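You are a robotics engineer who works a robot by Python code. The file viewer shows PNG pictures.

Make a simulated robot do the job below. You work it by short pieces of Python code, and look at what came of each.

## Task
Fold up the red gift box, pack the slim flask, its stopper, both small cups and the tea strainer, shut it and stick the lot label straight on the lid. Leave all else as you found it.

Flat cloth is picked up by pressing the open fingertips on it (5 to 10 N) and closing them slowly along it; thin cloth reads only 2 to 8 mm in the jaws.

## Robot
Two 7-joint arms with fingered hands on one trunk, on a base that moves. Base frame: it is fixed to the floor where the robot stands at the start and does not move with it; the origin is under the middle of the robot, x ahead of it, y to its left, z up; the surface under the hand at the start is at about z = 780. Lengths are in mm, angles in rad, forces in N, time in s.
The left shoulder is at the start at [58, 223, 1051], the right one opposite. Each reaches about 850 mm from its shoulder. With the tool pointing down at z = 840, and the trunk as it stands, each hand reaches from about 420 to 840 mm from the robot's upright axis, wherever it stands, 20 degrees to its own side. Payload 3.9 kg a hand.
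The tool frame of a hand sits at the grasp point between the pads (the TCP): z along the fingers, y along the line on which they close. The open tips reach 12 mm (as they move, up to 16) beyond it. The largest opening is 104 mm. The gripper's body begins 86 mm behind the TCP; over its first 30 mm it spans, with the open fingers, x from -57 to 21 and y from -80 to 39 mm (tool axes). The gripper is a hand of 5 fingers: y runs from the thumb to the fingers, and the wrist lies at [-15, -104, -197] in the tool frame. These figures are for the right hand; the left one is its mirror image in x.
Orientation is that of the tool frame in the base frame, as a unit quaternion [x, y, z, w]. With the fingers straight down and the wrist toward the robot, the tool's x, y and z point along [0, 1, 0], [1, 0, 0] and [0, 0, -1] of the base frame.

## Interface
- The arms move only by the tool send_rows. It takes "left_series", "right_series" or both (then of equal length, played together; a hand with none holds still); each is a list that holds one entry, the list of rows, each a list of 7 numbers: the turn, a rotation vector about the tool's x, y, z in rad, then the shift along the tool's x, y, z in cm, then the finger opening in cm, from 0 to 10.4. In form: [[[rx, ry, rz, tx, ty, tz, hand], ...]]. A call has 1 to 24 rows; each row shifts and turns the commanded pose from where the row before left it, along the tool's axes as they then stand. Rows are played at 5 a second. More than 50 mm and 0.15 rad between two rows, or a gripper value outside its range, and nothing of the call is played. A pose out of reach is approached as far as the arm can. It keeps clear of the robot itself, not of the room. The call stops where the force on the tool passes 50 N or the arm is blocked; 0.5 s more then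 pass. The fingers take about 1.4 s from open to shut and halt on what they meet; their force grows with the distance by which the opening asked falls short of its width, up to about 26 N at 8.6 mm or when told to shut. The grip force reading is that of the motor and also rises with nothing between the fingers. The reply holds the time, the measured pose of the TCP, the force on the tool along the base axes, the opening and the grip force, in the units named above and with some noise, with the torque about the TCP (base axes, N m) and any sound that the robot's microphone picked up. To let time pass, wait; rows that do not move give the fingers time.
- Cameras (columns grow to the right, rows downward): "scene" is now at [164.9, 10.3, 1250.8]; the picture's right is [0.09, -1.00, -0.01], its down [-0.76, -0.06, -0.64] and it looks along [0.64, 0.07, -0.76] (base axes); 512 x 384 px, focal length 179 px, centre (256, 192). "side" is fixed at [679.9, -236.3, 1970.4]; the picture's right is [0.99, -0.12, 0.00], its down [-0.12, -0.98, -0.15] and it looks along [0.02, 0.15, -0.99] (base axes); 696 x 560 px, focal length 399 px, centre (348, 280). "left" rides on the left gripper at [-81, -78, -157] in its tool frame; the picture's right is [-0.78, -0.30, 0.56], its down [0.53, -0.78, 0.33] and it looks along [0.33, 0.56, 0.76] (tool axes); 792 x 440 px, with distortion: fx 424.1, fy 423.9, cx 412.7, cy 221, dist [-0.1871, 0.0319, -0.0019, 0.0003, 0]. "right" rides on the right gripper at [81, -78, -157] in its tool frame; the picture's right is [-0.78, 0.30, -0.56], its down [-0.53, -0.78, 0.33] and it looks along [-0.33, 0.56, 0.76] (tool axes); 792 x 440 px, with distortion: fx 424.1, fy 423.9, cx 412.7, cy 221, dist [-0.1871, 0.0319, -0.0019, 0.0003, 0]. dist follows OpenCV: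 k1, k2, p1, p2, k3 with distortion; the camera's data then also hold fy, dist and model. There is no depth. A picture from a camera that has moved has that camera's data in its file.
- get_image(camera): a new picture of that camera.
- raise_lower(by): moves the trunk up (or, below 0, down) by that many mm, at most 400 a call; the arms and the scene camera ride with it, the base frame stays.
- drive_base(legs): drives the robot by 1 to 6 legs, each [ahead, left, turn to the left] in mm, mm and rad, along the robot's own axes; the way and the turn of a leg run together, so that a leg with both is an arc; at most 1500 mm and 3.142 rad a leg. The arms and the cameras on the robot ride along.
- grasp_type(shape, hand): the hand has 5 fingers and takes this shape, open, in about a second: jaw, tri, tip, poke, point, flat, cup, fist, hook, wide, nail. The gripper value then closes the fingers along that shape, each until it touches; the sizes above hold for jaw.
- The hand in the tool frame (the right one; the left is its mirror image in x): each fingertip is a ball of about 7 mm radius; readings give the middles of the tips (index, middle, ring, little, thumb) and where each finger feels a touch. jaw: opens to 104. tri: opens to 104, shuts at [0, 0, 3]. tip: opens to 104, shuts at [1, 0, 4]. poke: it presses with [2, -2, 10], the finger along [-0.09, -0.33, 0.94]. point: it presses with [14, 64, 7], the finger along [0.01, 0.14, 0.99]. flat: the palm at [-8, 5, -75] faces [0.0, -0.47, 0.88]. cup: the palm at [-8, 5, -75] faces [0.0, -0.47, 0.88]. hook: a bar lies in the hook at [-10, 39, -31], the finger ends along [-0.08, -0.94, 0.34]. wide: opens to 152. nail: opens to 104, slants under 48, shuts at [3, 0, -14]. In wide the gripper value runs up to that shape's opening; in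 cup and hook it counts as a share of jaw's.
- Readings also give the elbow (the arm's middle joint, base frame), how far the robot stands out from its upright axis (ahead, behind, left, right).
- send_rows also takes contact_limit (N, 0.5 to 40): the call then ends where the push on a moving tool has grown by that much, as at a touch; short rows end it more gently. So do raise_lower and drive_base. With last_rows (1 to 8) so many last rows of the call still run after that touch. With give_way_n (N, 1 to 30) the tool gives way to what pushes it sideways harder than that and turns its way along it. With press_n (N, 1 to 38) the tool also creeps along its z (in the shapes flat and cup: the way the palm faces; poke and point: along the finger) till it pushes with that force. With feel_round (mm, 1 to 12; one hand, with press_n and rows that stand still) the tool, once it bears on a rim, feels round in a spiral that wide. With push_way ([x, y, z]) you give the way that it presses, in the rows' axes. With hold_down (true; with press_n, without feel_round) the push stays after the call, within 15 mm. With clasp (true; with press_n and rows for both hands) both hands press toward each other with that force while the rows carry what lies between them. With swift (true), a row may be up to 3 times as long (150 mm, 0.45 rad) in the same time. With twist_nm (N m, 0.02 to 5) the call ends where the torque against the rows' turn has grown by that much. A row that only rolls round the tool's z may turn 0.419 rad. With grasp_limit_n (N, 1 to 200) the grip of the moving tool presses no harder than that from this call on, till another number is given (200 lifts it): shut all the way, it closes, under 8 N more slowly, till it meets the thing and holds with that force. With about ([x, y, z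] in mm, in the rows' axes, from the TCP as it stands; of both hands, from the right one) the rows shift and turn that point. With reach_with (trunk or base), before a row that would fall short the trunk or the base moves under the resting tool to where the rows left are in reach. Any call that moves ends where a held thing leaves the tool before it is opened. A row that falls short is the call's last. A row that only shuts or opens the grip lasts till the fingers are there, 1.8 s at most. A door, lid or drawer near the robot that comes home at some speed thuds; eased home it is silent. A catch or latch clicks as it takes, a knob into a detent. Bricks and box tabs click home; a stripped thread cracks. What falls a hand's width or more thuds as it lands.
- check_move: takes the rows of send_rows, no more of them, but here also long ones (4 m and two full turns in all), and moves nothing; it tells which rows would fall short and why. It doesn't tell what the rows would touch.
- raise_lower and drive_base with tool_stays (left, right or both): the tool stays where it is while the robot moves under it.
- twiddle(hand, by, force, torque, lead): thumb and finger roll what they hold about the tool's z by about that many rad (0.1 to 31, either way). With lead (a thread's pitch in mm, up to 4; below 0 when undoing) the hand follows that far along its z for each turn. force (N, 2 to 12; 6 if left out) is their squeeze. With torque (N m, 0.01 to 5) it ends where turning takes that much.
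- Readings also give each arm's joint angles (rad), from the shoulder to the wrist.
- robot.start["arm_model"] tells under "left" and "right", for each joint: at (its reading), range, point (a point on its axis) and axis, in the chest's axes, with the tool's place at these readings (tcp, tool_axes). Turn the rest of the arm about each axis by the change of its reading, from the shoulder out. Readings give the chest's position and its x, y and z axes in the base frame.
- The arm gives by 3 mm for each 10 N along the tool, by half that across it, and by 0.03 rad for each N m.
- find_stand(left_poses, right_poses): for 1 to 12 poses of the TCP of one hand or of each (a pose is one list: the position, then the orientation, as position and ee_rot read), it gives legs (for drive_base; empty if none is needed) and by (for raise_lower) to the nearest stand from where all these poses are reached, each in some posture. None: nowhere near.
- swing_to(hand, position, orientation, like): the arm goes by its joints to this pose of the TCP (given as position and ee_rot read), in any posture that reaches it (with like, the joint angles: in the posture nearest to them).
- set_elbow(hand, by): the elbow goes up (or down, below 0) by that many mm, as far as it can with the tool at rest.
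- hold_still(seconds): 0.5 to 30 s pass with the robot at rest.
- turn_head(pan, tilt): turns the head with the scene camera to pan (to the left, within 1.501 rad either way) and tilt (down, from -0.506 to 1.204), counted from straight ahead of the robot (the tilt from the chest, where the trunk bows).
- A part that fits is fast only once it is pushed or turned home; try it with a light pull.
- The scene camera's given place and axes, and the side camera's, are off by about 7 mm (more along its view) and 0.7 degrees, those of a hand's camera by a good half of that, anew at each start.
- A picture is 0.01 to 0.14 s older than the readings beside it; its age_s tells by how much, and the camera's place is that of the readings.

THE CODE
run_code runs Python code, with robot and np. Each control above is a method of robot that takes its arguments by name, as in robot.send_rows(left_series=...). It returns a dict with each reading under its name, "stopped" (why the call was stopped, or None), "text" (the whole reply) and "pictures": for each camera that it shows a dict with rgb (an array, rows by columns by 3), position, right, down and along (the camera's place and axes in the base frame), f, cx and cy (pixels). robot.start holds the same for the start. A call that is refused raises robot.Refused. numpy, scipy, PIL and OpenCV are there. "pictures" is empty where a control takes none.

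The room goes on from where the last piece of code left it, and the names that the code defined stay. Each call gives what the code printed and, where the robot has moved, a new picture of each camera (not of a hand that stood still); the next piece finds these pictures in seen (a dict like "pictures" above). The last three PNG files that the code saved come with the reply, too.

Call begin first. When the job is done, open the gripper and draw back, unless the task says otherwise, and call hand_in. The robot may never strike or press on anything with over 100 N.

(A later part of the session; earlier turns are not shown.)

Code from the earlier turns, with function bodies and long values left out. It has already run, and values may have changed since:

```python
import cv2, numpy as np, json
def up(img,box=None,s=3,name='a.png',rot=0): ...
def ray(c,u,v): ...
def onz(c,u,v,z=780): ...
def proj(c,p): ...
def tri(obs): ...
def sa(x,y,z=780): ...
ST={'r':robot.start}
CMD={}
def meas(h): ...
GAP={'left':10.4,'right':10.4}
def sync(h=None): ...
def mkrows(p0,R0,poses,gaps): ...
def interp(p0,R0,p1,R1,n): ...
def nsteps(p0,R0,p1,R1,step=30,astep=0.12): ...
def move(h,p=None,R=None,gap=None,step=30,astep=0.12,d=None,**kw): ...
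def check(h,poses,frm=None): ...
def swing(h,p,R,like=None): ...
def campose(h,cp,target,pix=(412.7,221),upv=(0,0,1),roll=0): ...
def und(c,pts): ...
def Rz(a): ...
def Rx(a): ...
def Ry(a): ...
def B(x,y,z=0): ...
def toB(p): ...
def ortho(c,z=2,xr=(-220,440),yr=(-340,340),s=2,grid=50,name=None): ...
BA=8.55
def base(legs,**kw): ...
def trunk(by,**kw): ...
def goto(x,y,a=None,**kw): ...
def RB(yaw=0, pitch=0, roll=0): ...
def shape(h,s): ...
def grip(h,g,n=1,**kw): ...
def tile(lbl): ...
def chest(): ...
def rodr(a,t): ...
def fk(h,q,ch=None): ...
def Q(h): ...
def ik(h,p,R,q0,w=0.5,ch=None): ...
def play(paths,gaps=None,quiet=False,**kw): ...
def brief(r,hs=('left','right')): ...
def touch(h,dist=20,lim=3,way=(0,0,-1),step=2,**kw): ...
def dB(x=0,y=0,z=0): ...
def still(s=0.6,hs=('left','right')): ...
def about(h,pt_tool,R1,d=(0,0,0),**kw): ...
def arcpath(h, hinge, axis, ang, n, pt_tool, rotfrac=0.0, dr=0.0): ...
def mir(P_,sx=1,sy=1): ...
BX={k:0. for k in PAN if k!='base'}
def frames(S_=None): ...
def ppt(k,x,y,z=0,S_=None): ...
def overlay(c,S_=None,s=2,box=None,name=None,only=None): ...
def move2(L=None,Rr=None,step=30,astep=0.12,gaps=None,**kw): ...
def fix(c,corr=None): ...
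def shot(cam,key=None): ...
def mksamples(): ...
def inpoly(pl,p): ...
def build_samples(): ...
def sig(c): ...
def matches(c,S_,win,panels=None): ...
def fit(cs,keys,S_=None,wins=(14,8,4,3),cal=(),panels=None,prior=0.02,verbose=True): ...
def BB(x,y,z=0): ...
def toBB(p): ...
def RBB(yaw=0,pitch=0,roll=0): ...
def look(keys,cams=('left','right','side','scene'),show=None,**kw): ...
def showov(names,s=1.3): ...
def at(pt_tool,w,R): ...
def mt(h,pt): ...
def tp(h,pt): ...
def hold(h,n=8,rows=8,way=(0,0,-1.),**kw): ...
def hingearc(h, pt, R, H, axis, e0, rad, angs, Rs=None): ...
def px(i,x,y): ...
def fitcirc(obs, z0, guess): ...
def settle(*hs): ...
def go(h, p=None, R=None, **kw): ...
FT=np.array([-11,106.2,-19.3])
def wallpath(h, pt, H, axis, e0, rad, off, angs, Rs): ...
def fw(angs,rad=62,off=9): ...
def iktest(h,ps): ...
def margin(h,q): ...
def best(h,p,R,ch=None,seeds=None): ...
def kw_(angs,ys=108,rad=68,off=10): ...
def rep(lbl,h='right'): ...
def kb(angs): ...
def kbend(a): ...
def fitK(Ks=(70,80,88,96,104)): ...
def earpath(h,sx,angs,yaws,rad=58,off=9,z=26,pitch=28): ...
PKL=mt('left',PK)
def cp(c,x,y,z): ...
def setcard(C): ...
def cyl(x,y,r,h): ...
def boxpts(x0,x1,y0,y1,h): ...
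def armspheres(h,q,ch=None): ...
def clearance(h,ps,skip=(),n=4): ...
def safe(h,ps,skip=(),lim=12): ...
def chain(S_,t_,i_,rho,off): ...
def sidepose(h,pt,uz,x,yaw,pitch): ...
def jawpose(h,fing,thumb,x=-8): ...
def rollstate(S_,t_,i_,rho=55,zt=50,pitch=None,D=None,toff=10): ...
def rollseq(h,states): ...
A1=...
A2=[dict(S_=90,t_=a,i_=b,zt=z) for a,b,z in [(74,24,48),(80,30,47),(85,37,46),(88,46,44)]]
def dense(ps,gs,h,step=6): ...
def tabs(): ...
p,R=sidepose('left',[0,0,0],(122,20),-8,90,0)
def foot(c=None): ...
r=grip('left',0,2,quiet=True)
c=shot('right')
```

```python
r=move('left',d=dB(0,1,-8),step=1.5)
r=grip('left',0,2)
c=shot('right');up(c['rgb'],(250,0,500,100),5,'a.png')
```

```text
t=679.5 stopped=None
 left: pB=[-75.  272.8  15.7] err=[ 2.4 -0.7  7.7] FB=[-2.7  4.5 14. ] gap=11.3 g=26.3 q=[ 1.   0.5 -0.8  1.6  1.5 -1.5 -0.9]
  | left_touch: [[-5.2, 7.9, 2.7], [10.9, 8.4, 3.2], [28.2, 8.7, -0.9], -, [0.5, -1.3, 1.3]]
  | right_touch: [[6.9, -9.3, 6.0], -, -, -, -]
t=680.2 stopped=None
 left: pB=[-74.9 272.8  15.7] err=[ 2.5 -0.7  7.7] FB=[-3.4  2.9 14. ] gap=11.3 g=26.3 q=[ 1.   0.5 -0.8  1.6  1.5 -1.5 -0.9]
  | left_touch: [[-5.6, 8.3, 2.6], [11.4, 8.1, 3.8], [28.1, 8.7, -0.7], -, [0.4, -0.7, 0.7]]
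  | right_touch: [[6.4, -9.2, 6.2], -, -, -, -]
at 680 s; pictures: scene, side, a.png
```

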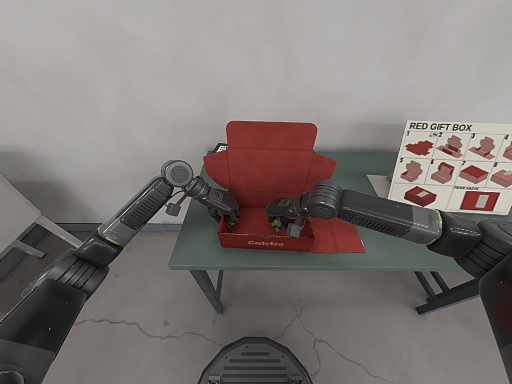

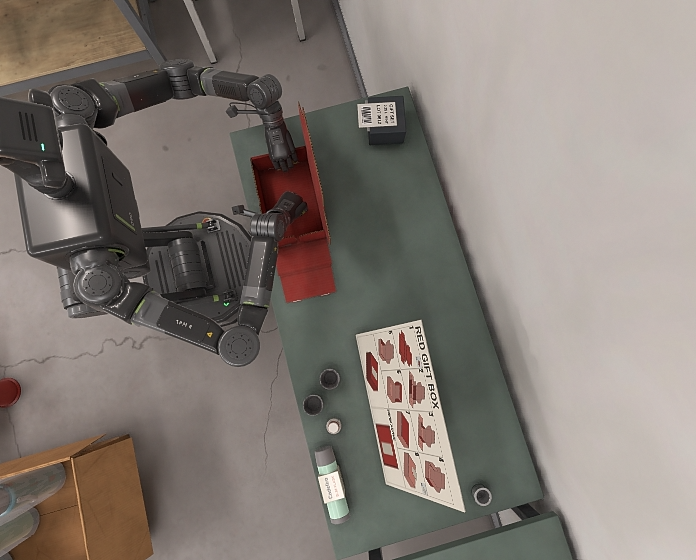

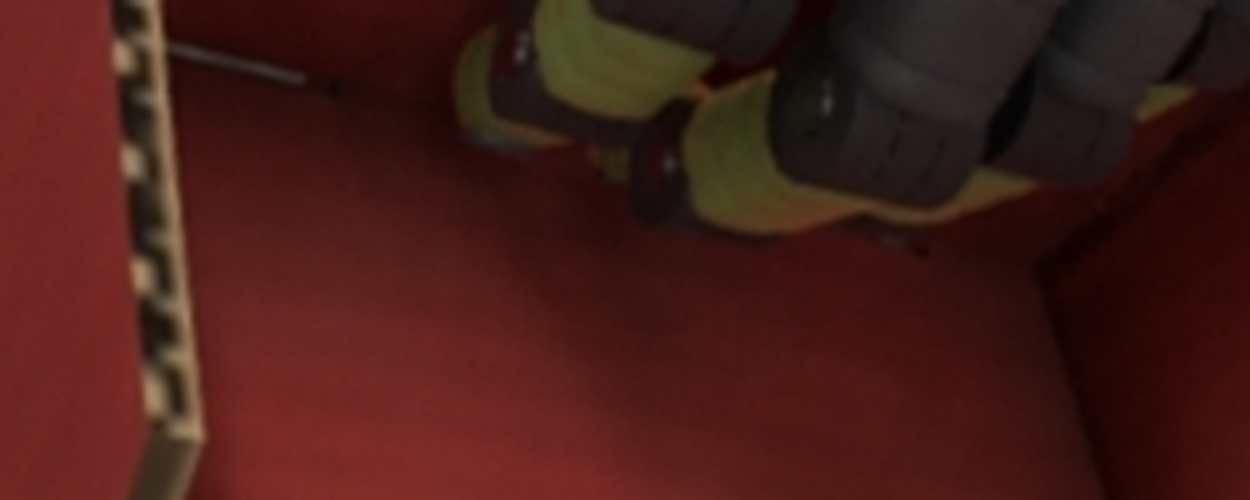

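```python
STD={'time_s','trunk travel left (down, up)','robot x, y, heading','stands out','chest position','chest axes','head pan, tilt'}|{h+'_'+k for h in ('left','right') for k in ('position','ee_rot','contact_force','mean force','ft_torque','finger_gap','gripper_force','shape','fingertips','joint angles','elbow','still pressing with')}
def odd(r): return [l for l in r['text'].split('\n') if l.strip() and l.split(':')[0] not in STD and 'joints allow' not in l]
def brief(r,hs=('left','right')):
    s=f"t={r['time_s']}"
    for h in hs:
        s+=f"\n {h}: pBB={toBB(r[h+'_position']).round(1)} err={(Rz(BA).T@(np.array(r[h+'_position'])-CMD[h][0])).round(1)} F={(Rz(BA).T@np.array(r[h+'_contact_force'])).round(1)} gap={r[h+'_finger_gap']} g={r[h+'_gripper_force']}"
    for l in odd(r):
        if not (l.split(':')[0].endswith('_touch') and l.split('_')[0] not in hs): s+='\n  | '+l[:150]
    print(s)
_send=robot.send_rows
LOG=[]
def send(**k):
    r=_send(**k);LOG.append(r['text'])
    for l in odd(r):
        if '_touch' not in l and not l.startswith('stopped') and 'out of reach' not in l: print('  !!',r['time_s'],l[:200])
    return r
def play(paths,gaps=None,quiet=False,**kw):
    n=len(next(iter(paths.values()))); r=None
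    for i in range(0,n,24):
        a={};G={}
        for h,ps in paths.items():
            g=(gaps or {}).get(h,None)
            g=[GAP[h]]*n if g is None else (list(g) if np.ndim(g) else [g]*n)
            a[h+'_series']=[mkrows(*CMD[h],ps[i:i+24],g[i:i+24])]
            G[h]=g[min(n,i+24)-1]
        r=send(**a,**kw); ST['r']=r; GAP.update(G)
        short='out of reach' in r['text']
        for h,ps in paths.items():
            CMD[h]=ps[min(n,i+24)-1]
            if r['stopped'] or short or kw.get('press_n') or kw.get('give_way_n'): sync(h)
        if r['stopped'] or short: r['bad']=True;break
    if not quiet or r.get('bad'): brief(r,list(paths))
    return r
move('left',d=dB(1,1,7),step=2)
play({'left':[CMD['left']]*6},{'left':[1.2,1.6,2,2.5,3,3.4]})
r=move('left',d=[0,0,90],step=10)
c=shot('right');up(c['rgb'],(200,0,560,160),4,'a.png')
```

```text
t=681.4
 left: pBB=[ -7.  129.9  16.7] err=[ 0.4 -1.2  1.7] F=[-1.9  1.   2.3] gap=11.3 g=26.3
  | left_touch: [[-5.8, 9.0, 2.9], [11.1, 9.0, 3.3], [28.0, 8.6, -0.9], -, [0.4, -0.5, 1.2]]
  !! 684.0 heard: click, click
t=684.0
 left: pBB=[ -6.4 130.7  14.9] err=[ 1.  -0.4 -0.1] F=[0.8 0.2 0.8] gap=36.5 g=0.1
  | left_touch: [[-9.6, 27.7, 11.4], -, -, -, -]
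  | heard: click, click
t=686.3
 left: pBB=[ -5.  132.7 104.7] err=[ 2.5  1.5 -0.3] F=[ 0.7 -0.1 -0.1] gap=36.1 g=0.2
at 686 s; pictures: scene, left, side, a.png
```

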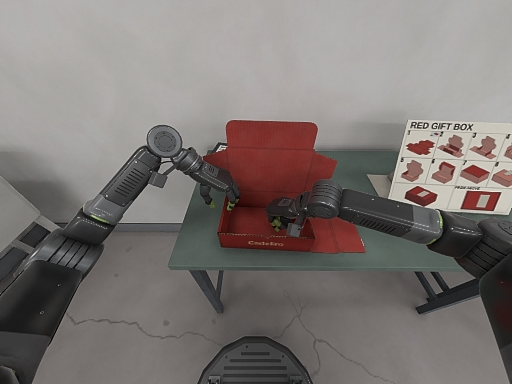

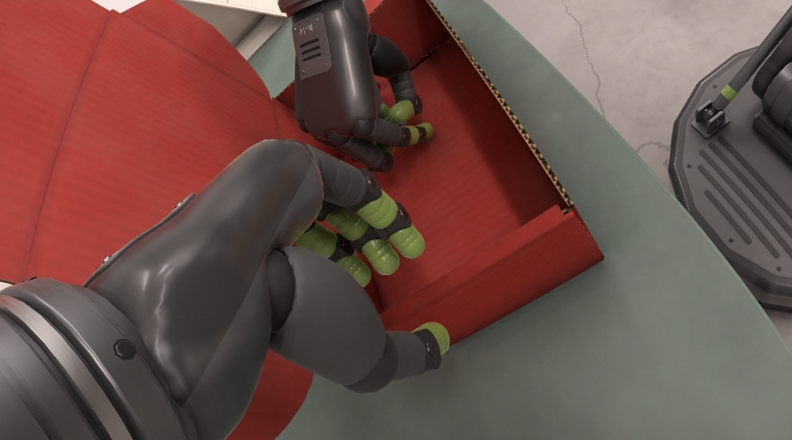

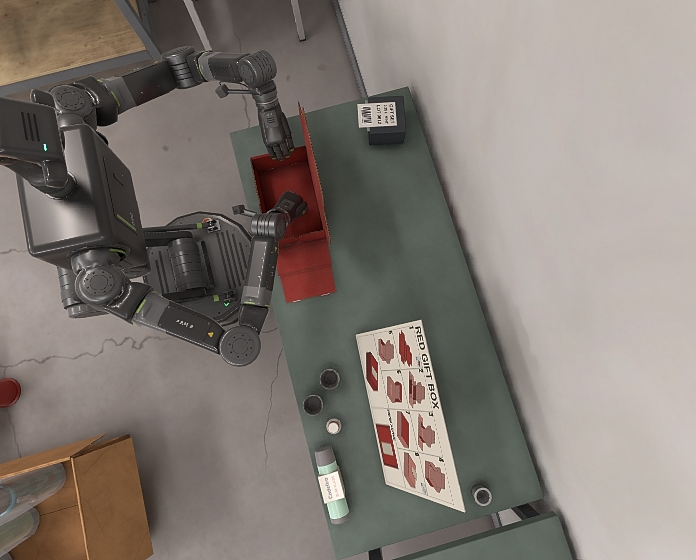

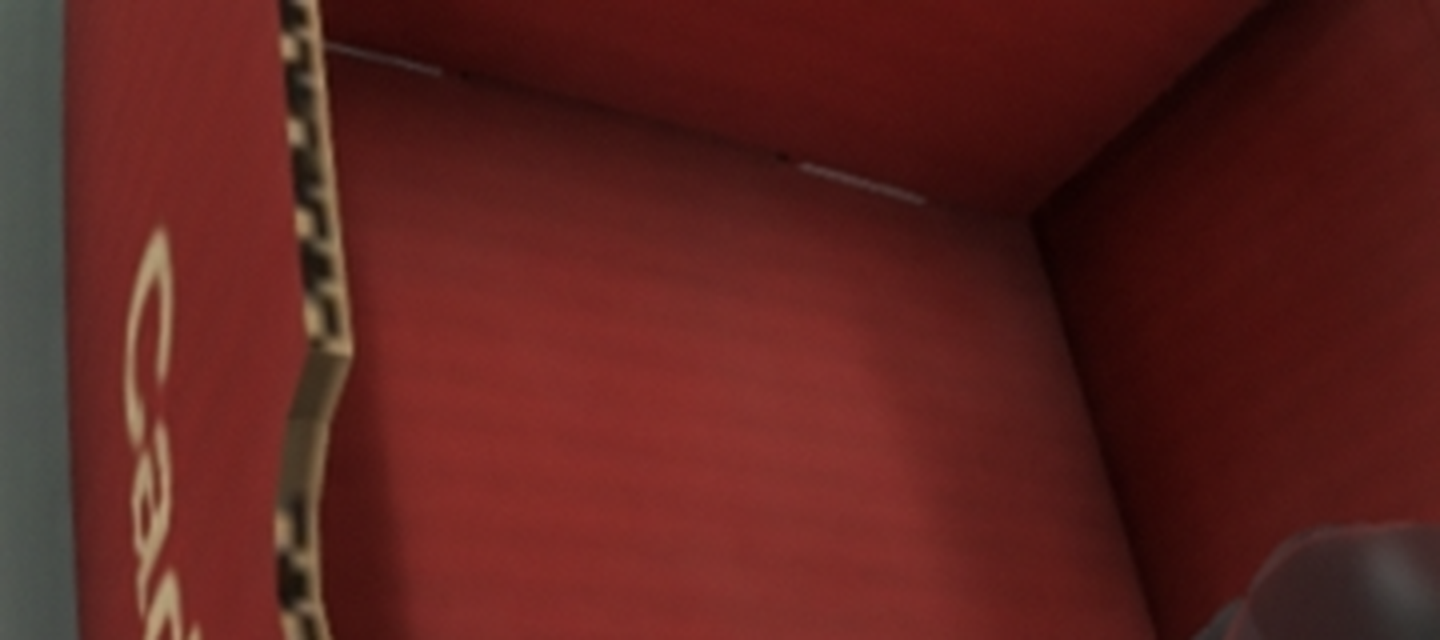

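```python
BX.update(SL=90,tL=90,iL=90,F=90,K=89,eFL=90,eKL=90)
move('left',d=dB(-40,60,60),quiet=True)
sync('right');move('right',d=[0,0,15],step=5,quiet=True);move('right',d=[0,0,130],step=20,quiet=True)
move('right',BB(-70,-240,170),RBB(60,15),quiet=True)
shape('right','flat')
t=B(-610,130);goto(t[0],t[1])
look(['x','y','a','K'],wins=(12,6,3))
RRf=RBB(62,18)
psR=[at(FT,BB(-35,-335,80),RRf),at(FT,BB(-35,-335,10),RRf),at(FT,BB(-30,-272,10),RRf)]
psL=[(BB(-81.5,25,140),RBB(0,-5)),(BB(-81.5,25,54),RBB(0,-1)),(BB(-62,25,95),RBB(0,-13))]
for h,ps in (('right',psR),('left',psL)):
    try: safe(h,ps)
    except AssertionError as e: print(e)
```

```text
t=695.7
 left: pBB=[-87.  146.6 164.6] err=[0. 0. 0.] F=[-1.1  0.7  0.5] gap=36.1 g=0.0
 right: pBB=[-110.1 -283.8  160.9] err=[0. 0. 0.] F=[0.1 0.2 0.2] gap=0.0 g=0.1
[20.1, 115.0, 0.153] [526.0, 415.0, 505.0, 617.0]
fit {'x': -78.3, 'y': 140.3, 'a': -2.7, 'K': 86.2} med 0.55 {'base': 83, 'F': 139, 'lid': 41, 'T': 115, 'SL': 77, 'dL': 41, 'eFR': 11, 'eKR': 24, 'SR': 64, 'tR': 7, 'iR': 162, 'dR': 69, 'K': 16, 'eFL': 37, 'eKL': 18, 'tL': 48, 'iL': 20} {}
right every row is in reach {'cupA': 45, 'cupB': 64}
left every row is in reach {}
at 696 s; pictures: scene, right, left, side
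```

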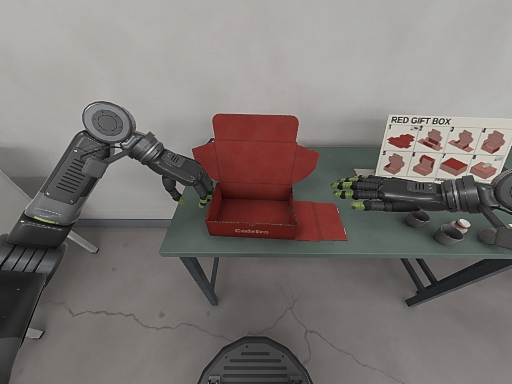

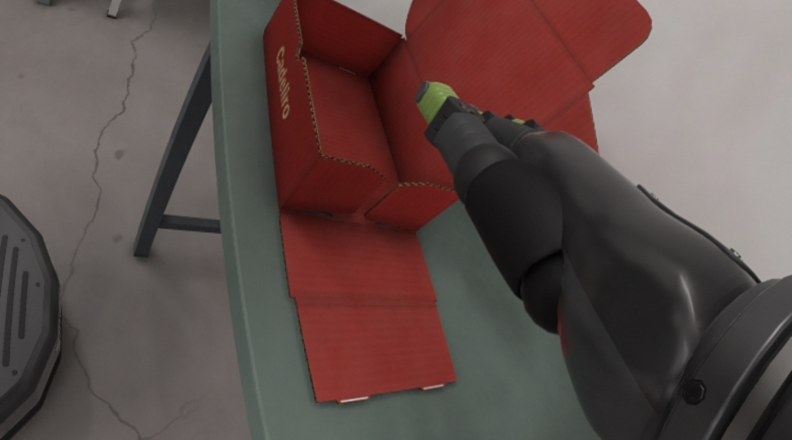

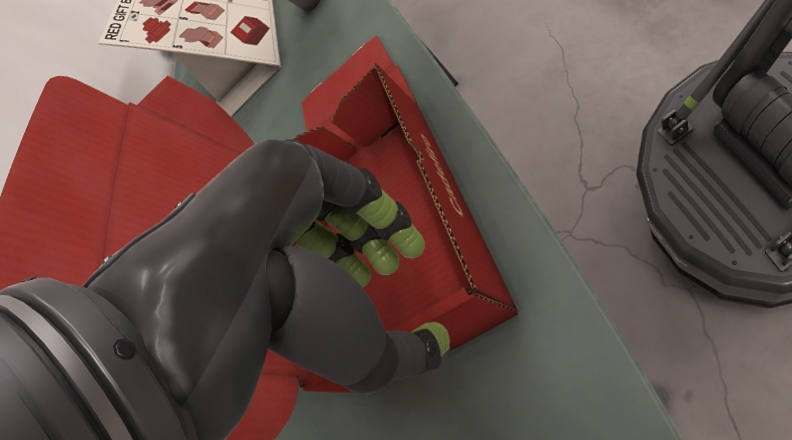

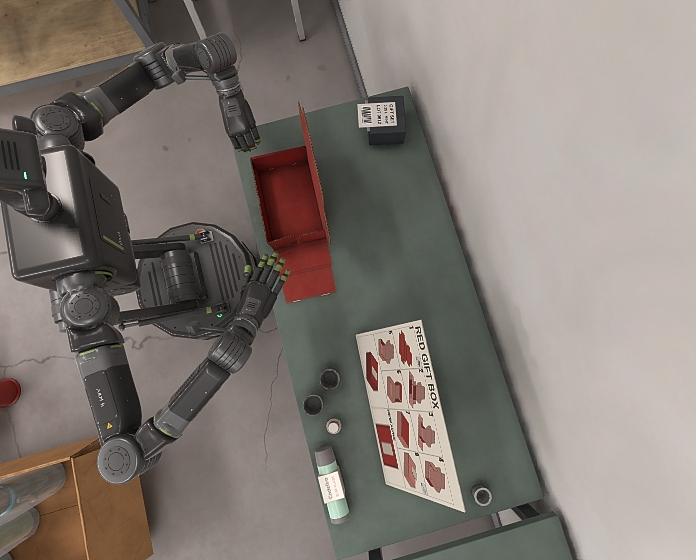

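```python
go('right',*psR[0]);go('right',*psR[1],step=12);print(tp('right',FT))
move('left',BB(-81.5,60,165),RBB(-20,0),gap=4.5,quiet=True)
go('left',*psL[0])
move('left',*psL[1],step=12,contact_limit=4,quiet=True)
grip('left',0,1,grasp_limit_n=14,quiet=True);grip('left',0,1)
move('left',*psL[2],step=7)
cs=[shot(k) for k in ('right','side','scene')]
s,_=fit(cs,['x','y','a','z','ry','rx','SR'],{**BX,'z':20,'ry':14,'x':BX['x']+2},wins=(20,10,5,3))
print([toBB(ppt('iR',x,-300,S_=s)).round() for x in (-76,-40,0)])
```

```text
[ -33.7 -335.    10.5]
t=712.6
 left: pBB=[-81.3  24.5  54.2] err=[ 0.2 -0.5  0.2] F=[ 0.1  0.4 -0.1] gap=0.0 g=14.0
  | left_touch: [[-6.7, -1.3, 4.5], [11.0, -2.9, 4.1], [28.1, -2.2, 0.0], [42.0, -3.2, -10.6], [0.1, -5.2, 1.9]]
t=714.4
 left: pBB=[-62.5  24.6  94.8] err=[-0.5 -0.4 -0.2] F=[ 0.5 -0.6 -0.5] gap=0.0 g=13.6
  | left_touch: [[-6.5, -3.1, 3.8], [10.8, -2.6, 2.8], [26.0, -3.2, -0.1], [41.6, -4.8, -11.9], [-1.8, -4.7, 2.5]]
fit {'x': -78.0, 'y': 142.7, 'a': -0.4, 'z': 23.0, 'ry': 16.0, 'rx': 0.2, 'SR': 0.3} med 0.31 {'K': 15, 'eKR': 21, 'base': 64, 'F': 71, 'lid': 10, 'T': 94, 'eFL': 23, 'eKL': 8, 'SL': 45, 'tL': 31, 'iL': 17, 'dL': 37, 'eFR': 13, 'SR': 38, 'tR': 5, 'iR': 84, 'dR': 56} {}
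[array([ -61., -300.,   46.]), array([ -27., -299.,   36.]), array([  12., -297.,   25.])]
at 714 s; pictures: scene, right, left, side
```

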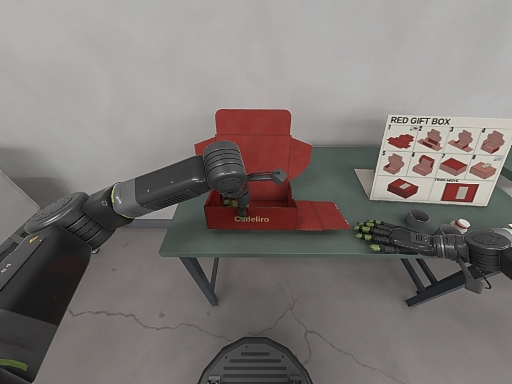

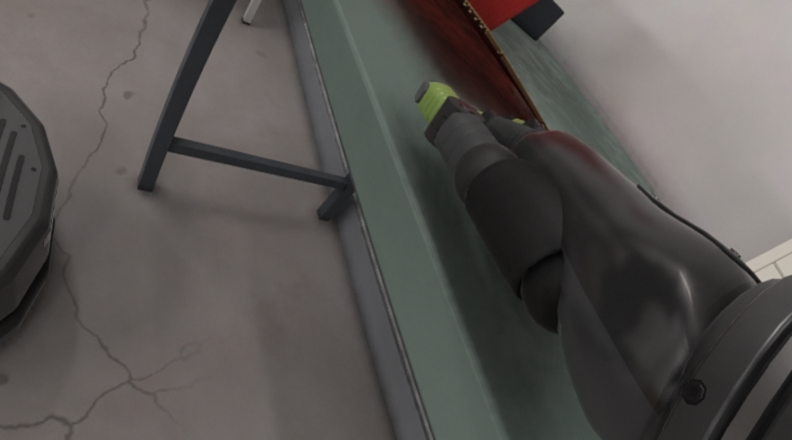

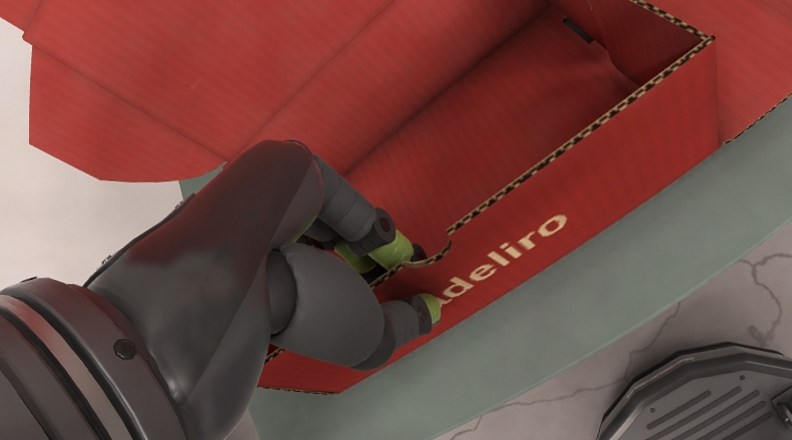

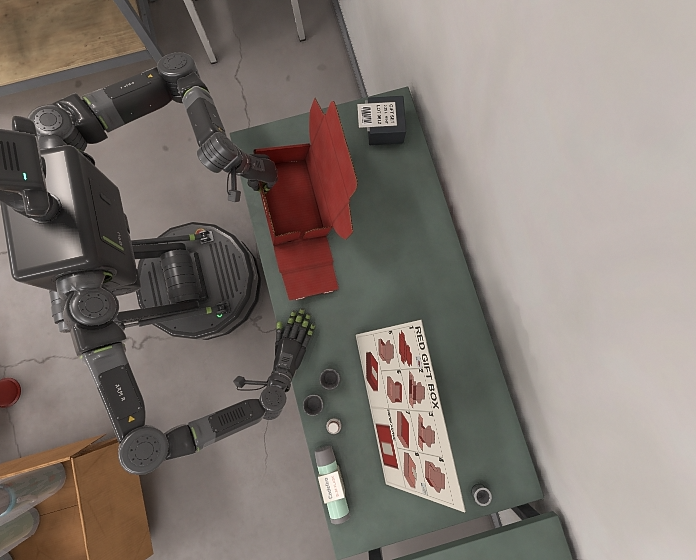

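```python
move('right',*at(FT,BB(-30,-274,10),RRf),step=8,contact_limit=3)
move('left',BB(-81,25,57),RBB(0,-2),step=7,quiet=True)
touch('left',8,2.5,step=1.5,quiet=True)
grip('left',4,4,quiet=True)
move('left',d=[0,0,85],step=15,quiet=True)
move('left',BB(-25,45,165),RBB(-55,0),quiet=True)
shape('left','poke')
look(['x','y','a','K','SR'],S_={**BX,'a':-1,'y':142,'SR':6},wins=(14,8,3))
R=RBB(-55,0)
go('left',*at(PKL,BB(-12,38,140),R));go('left',*at(PKL,BB(-12,38,21),R),step=15)
touch('left',14,2.5,step=1.5,quiet=True);hold('left',16)
look(['x','y','a','K','SR'],wins=(10,6,3));
```

```text
t=717.2
 right: pBB=[ -82.9 -352.1  -40.4] err=[1.5 0.6 0.8] F=[-1.  -0.2  0.7] gap=0.0 g=0.1
t=720.8
 left: pBB=[-80.3  24.7  53.7] err=[0. 0. 0.] F=[ 0.5 -0.3  0.9] gap=0.0 g=14.1
  | left_touch: [[-6.4, -2.4, 4.5], [11.0, -3.3, 4.3], [27.1, -4.4, 0.2], -, [1.2, -5.8, 2.3]]
  | stopped in row 6 (left hand): the force on the tool changed by as much as was asked; the commanded pose now lies on the row's line, as far along as th
fit {'x': -79.9, 'y': 148.6, 'a': 1.2, 'K': 85.7, 'SR': 9.3} med 0.54 {'K': 12, 'lid': 37, 'T': 82, 'eKR': 19, 'SR': 54, 'tR': 11, 'iR': 92, 'dR': 59, 'base': 61, 'F': 88, 'eFL': 23, 'eKL': 18, 'SL': 46, 'tL': 28, 'iL': 14, 'dL': 28, 'eFR': 10} {}
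t=735.7
 left: pBB=[-9.3 39.7 13.9] err=[0. 0. 0.] F=[-0.3  0.6  0.8] gap=0.0 g=0.1
  | left_touch: [[-4.8, 4.4, 11.0], -, -, -, -]
  | stopped in row 9 (left hand): the force on the tool changed by as much as was asked; the commanded pose now lies on the row's line, as far along as th
t=737.9
 left: pBB=[-8.3 38.3 13.5] err=[0. 0. 0.] F=[ 0.7  1.4 14.5] gap=0.0 g=0.1
  | left_touch: [[-6.7, 1.0, 9.7], -, -, -, -]
fit {'x': -78.2, 'y': 152.6, 'a': 1.4, 'K': 85.9, 'SR': 8.9} med 0.48 {'F': 88, 'eFR': 11, 'K': 10, 'eKR': 13, 'SR': 48, 'tR': 11, 'iR': 83, 'dR': 43, 'base': 64, 'lid': 21, 'T': 72, 'eKL': 7, 'SL': 33, 'tL': 21, 'dL': 29, 'eFL': 20, 'iL': 3} {}
at 738 s; pictures: scene, right, left, side
```

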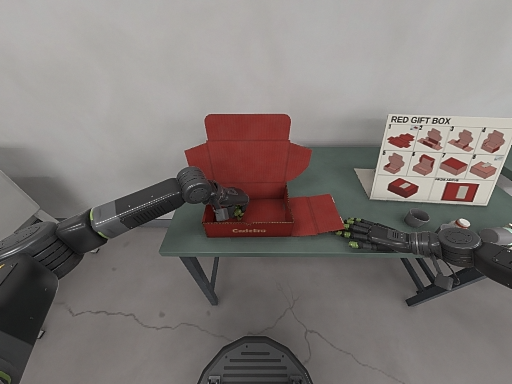

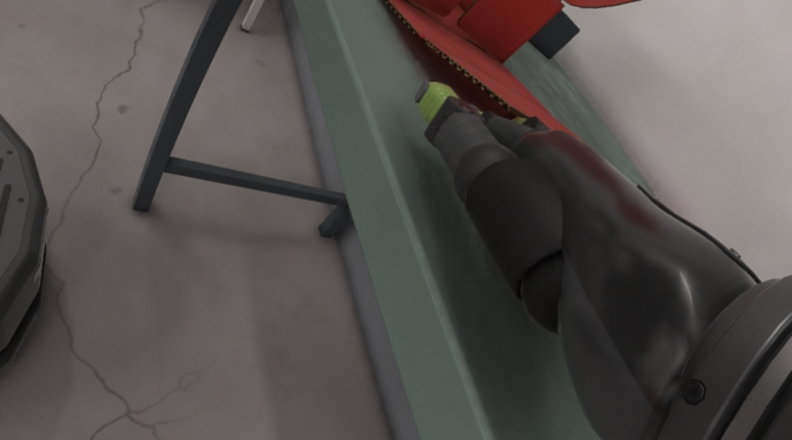

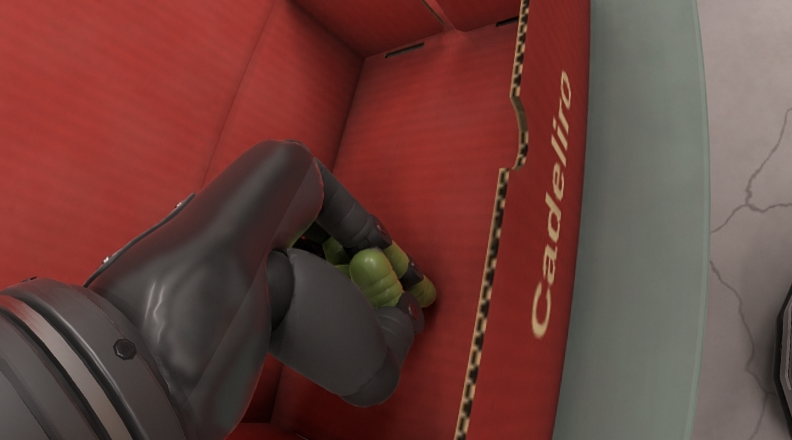

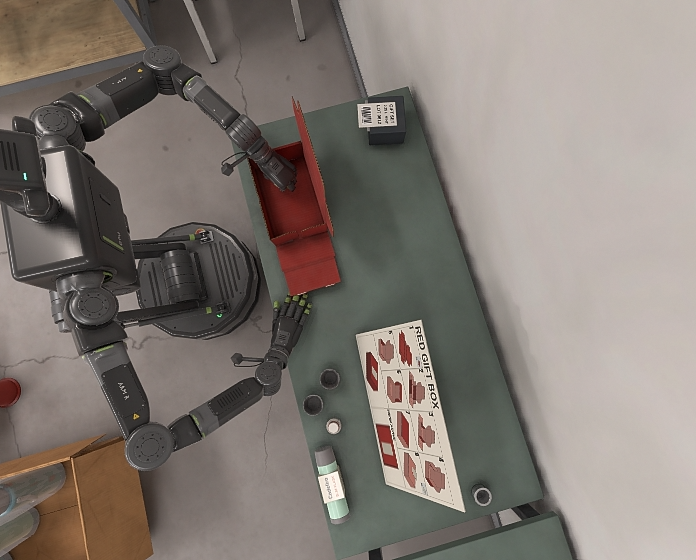

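```python
sync('right');print(tp('right',FT))
st=[(9,2,2),(14,4,4),(22,6,6),(32,8,8),(42,8,8),(52,8,8),(60,8,8),(68,8,8),(76,8,8),(83,8,8),(88,9,9),(90,14,14),(90,20,20)]
ps2=[sidepose('right',FT,chain(*s_,59,10),np.interp(k,[0,5,12],[-42,-15,-3]),np.interp(k,[0,6,12],[58,64,78]),np.interp(k,[0,3,8,12],[19,24,22,14])) for k,s_ in enumerate(st)]
safe('right',ps2)
play({'right':ps2[:6]},quiet=True);rep(52)
play({'right':ps2[6:]},quiet=True);rep(130)
BX.update(SR=90,tR=22,iR=19);look(['x','y','a','SR','tR','iR'],wins=(14,8,4),prior=0.1);
```

```text
[ -49.3 -283.8   11. ]
right every row is in reach {'cupA': 72}
52 R [-0.2  0.3 -0.9] L [-4.2  4.2 17.7] [None, [-6.2, 116.3, -21.5], None, None, None]
130 R [ 0.1 -1.3  1.1] L [ 1.  -0.1 13.9] [None, [-6.8, 112.7, -18.0], None, None, None]
fit {'x': -77.0, 'y': 152.5, 'a': 1.3, 'SR': 89.8, 'tR': 17.9, 'iR': 14.8} med 0.61 {'base': 91, 'F': 121, 'eFR': 19, 'K': 9, 'lid': 44, 'T': 78, 'eFL': 26, 'eKL': 15, 'SL': 44, 'tL': 26, 'iL': 6, 'dL': 44, 'eKR': 16, 'SR': 46, 'iR': 25, 'dR': 41, 'tR': 14} {}
at 744 s; pictures: scene, right, side
```

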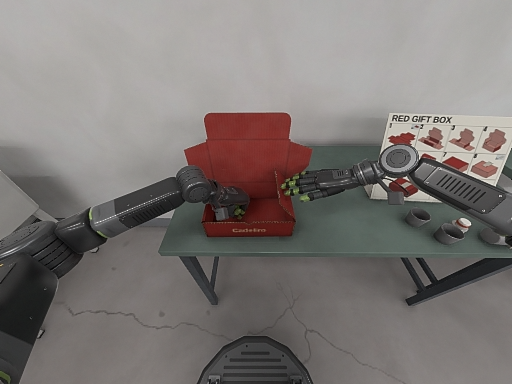

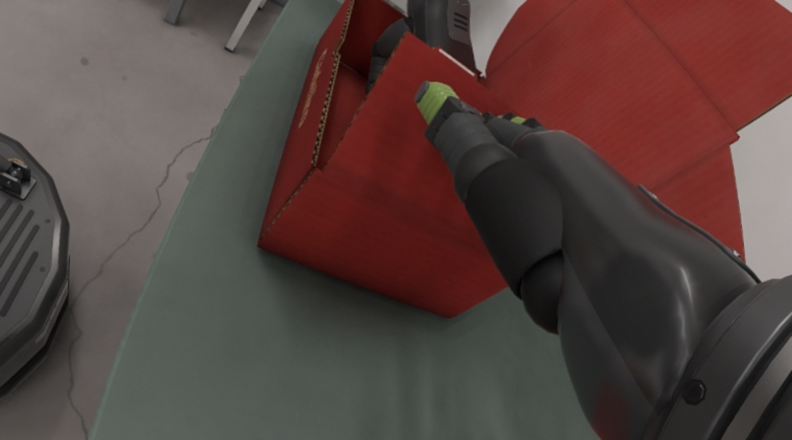

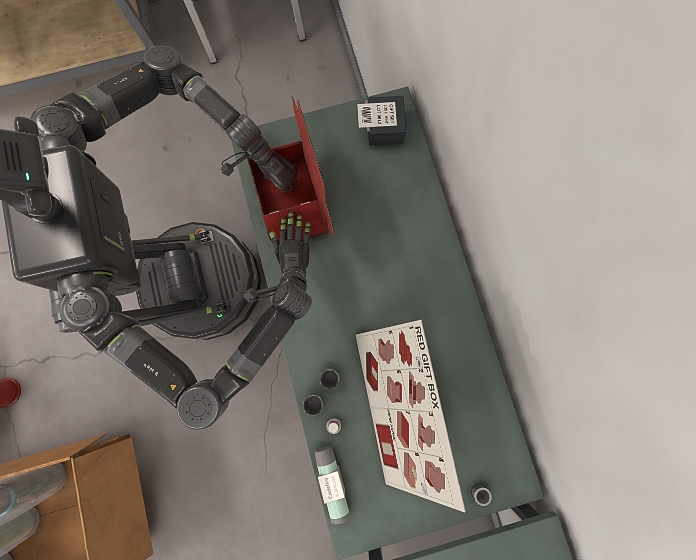

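```python
st=[(90,27,25),(90,35,30),(90,45,32),(90,55,33),(90,65,34)]
ps2=[sidepose('right',FT,chain(*s_,56,9),0,80+k,12-2.5*k) for k,s_ in enumerate(st)]
safe('right',ps2)
play({'right':ps2},quiet=True);rep(189)
st=[(90,55,25),(90,45,15),(88,40,5),(80,35,0),(70,30,0),(60,28,0),(52,24,0)]
ps2=[sidepose('right',FT,chain(*s_,56,10),0,82-2*k,6+3*k) for k,s_ in enumerate(st)]
safe('right',ps2+[(ps2[-1][0]+dB(0,-30,40),ps2[-1][1])])
play({'right':ps2},quiet=True)
move('right',d=dB(0,-30,40),quiet=True)
BX.update(SR=63,tR=55,iR=2);look(['x','y','a','SR','tR','iR'],wins=(20,12,8,4),prior=0.1)
shape('right','jaw')
ps,gs,pi=rollseq('right',A1+A2)
safe('right',[(ps[0][0]+dB(0,-25,25),ps[0][1])]+ps)
go('right',ps[0][0]+dB(0,-25,25),ps[0][1],gap=gs[0])
play(*dense(ps,gs,'right',8),grasp_limit_n=14)
```

```text
right every row is in reach {}
189 R [0.1 0.1 1.3] L [ 3.8 -4.4 14.4] [[11.2, 92.2, -13.7], [-10.6, 104.5, -13.1], None, None, None]
right every row is in reach {}
fit {'x': -81.7, 'y': 157.0, 'a': 1.4, 'SR': 63.0, 'tR': 31.6, 'iR': 23.6} med 0.65 {'base': 90, 'F': 137, 'SR': 58, 'lid': 29, 'T': 77, 'eFL': 27, 'SL': 36, 'dL': 39, 'eFR': 13, 'tR': 29, 'iR': 52, 'dR': 47, 'eKL': 8, 'tL': 20, 'iL': 20, 'K': 4, 'eKR': 5} {}
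right every row is in reach {}
t=761.6
 right: pBB=[  -7.2 -110.9   50.9] err=[ 0.8 -0.4  0.2] F=[ 0.3 -2.2  2.2] gap=50.5 g=6.7
  | right_touch: [[6.6, 29.0, 8.2], [-12.4, 31.5, 9.8], -, -, [-0.6, -26.5, 4.8]]
at 762 s; pictures: scene, right, left, side
```

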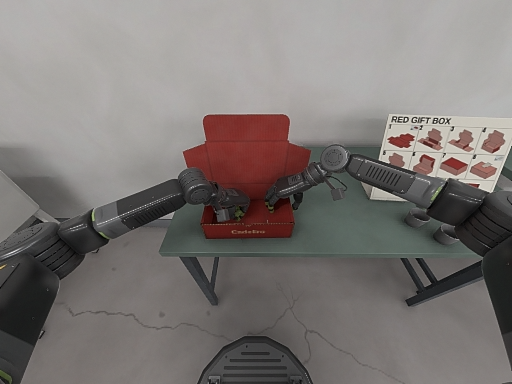

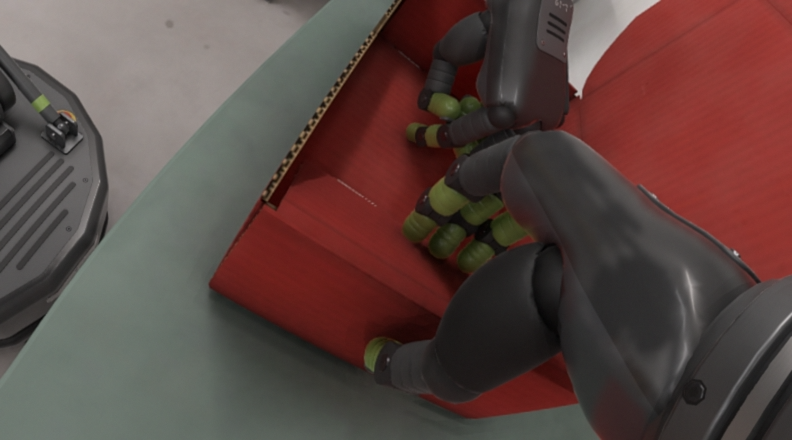

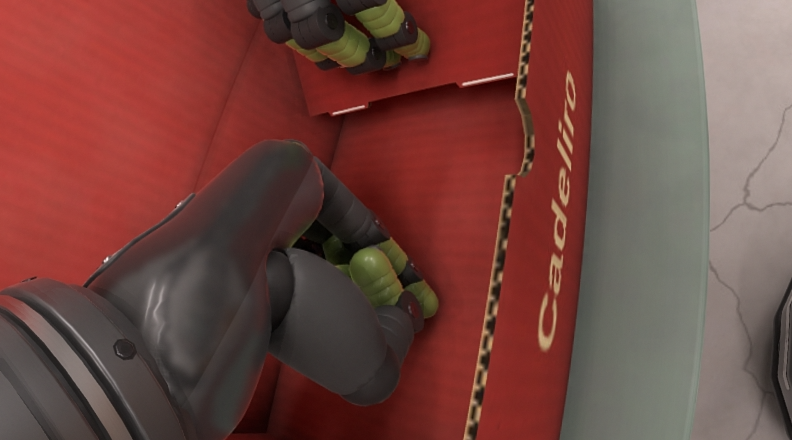

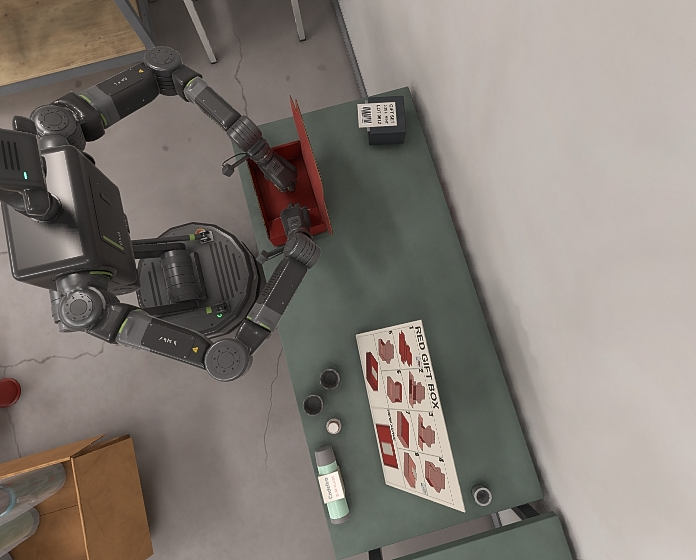

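```python
ps,gs,pi=rollseq('right',[dict(S_=90,t_=90,i_=b,zt=z) for b,z in [(54,41),(63,36)]])
play(*dense(ps,gs,'right',4),grasp_limit_n=14)
p,R=sidepose('right',[0,0,0],(121,20),-8,90,0)
r=move('right',p,R,gap=3.6,step=4,contact_limit=9)
r=grip('right',0,1,grasp_limit_n=200,quiet=True);r=grip('right',0,2)
r=move('right',d=dB(0,-6,1),step=1.5)
r=move('right',d=dB(0,-2,3),step=1)
r=grip('right',0,3)
c=shot('left');up(c['rgb'],(250,0,600,160),4,'a.png')
```

```text
t=763.4
 right: pBB=[  -5.8 -119.7   41.5] err=[ 2.3 -2.9  1.5] F=[-0.2 -7.2  5.2] gap=36.3 g=6.1
  | right_touch: [[6.4, 18.3, 5.4], -, -, -, [0.2, -17.7, 2.2]]
t=765.9
 right: pBB=[  -6.7 -120.9   20. ] err=[1.3 0.1 0. ] F=[ 0.5  1.4 -0.1] gap=34.9 g=1.6
  | right_touch: [[6.1, 19.8, 6.6], [-10.4, 20.5, 6.1], -, -, [-0.1, -14.4, 2.7]]
t=767.8
 right: pBB=[  -8.5 -124.6   19.5] err=[-0.4 -3.6 -0.5] F=[-0.1 -4.5  0.4] gap=24.9 g=25.6
  | right_touch: [[5.7, 13.6, 3.8], [-10.5, 14.1, 3.8], [-27.0, 13.2, 1.2], -, [-0.2, -10.1, 1.2]]
t=769.4
 right: pBB=[  -7.5 -130.4   17.1] err=[ 0.8 -3.4 -3.9] F=[-1.  -6.7 -0.8] gap=16.7 g=25.9
  | right_touch: [[5.2, 9.2, 2.6], [-10.9, 9.0, 3.3], [-26.8, 9.4, -1.4], -, [0.3, -4.7, 1.0]]
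t=770.5
 right: pBB=[  -7.6 -130.6   20. ] err=[ 0.6 -1.6 -4. ] F=[ 0.4 -3.  -0.5] gap=10.5 g=25.6
  | right_touch: [[6.1, 6.8, 2.8], [-10.0, 7.1, 2.6], [-26.5, 8.0, -0.7], [-43.3, 8.2, -12.8], [0.6, -1.8, 1.3]]
t=771.2
 right: pBB=[  -7.6 -130.5   20.3] err=[ 0.6 -1.5 -3.7] F=[-1.  -4.  -1.1] gap=10.4 g=25.6
  | right_touch: [[5.6, 6.6, 3.7], [-10.0, 6.8, 3.5], [-27.4, 7.2, -1.2], [-43.3, 7.7, -13.3], [0.1, -2.3, 0.8]]
at 771 s; pictures: scene, right, side, a.png
```

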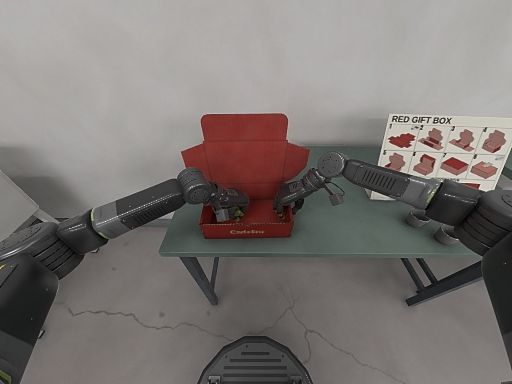

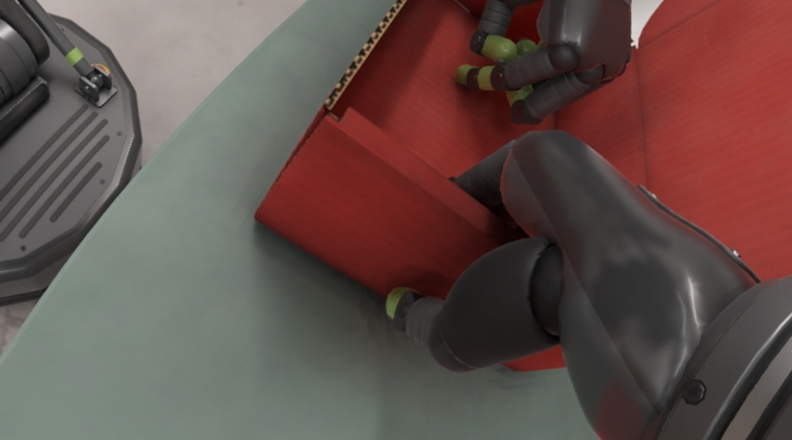

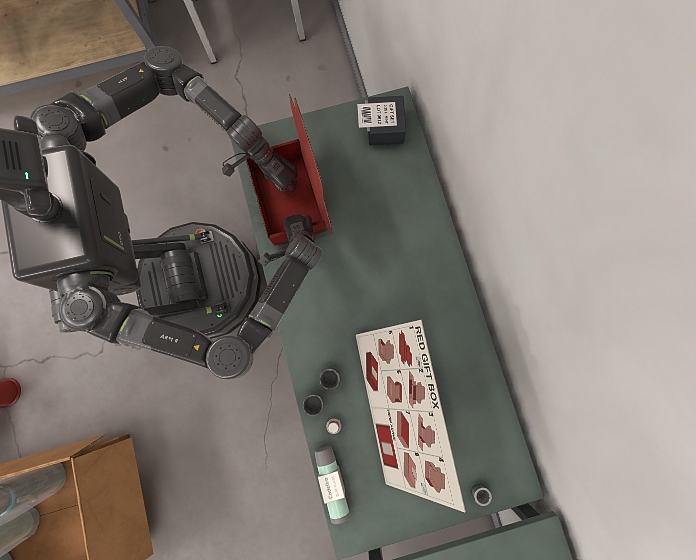

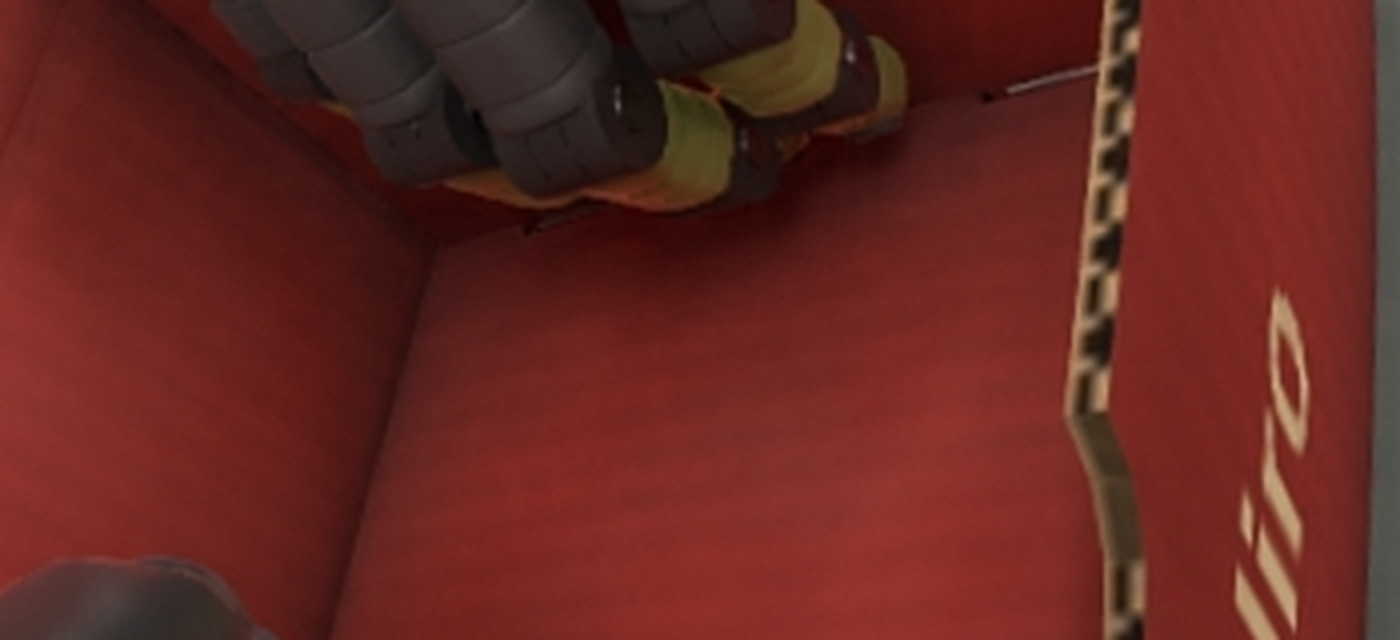

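```python
move('right',d=dB(0,-1,-15),step=1.5)
move('right',d=dB(0,0,7),step=2)
play({'right':[CMD['right']]*6},{'right':[1.2,1.6,2,2.5,3,3.4]})
r=move('right',d=[0,0,90],step=10)
c=shot('left');up(c['rgb'],(250,0,600,160),4,'a.png')
```

```text
!! 773.7 heard: click, click
t=773.7
 right: pBB=[  -7.2 -130.3   18.3] err=[ 1.  -0.3  9.3] F=[-2.8 -6.  14.6] gap=10.2 g=26.6
  | right_touch: [[5.4, 6.8, 3.3], [-9.7, 6.9, 2.8], [-27.2, 6.7, -0.7], [-41.5, 7.4, -12.3], [0.1, -1.1, 1.3]]
  | heard: click, click
t=774.7
 right: pBB=[  -7.5 -130.    18.5] err=[ 0.7 -0.   2.5] F=[-1.7 -3.1  5.9] gap=9.9 g=26.4
  | right_touch: [[7.3, 6.7, 2.7], [-10.1, 6.7, 3.2], [-27.2, 6.2, -0.6], [-42.3, 7.3, -11.3], [0.0, -1.4, 0.8]]
  !! 778.1 heard: click, click
t=778.1
 right: pBB=[  -6.2 -131.    18. ] err=[ 2.  -0.9  2. ] F=[0.1 0.4 0.4] gap=34.0 g=0.1
  | heard: click, click
t=780.4
 right: pBB=[  -7.8 -129.4  104.4] err=[ 0.4  0.6 -1.6] F=[ 0.6 -0.4 -0.3] gap=34.0 g=0.0
at 780 s; pictures: scene, right, side, a.png
```

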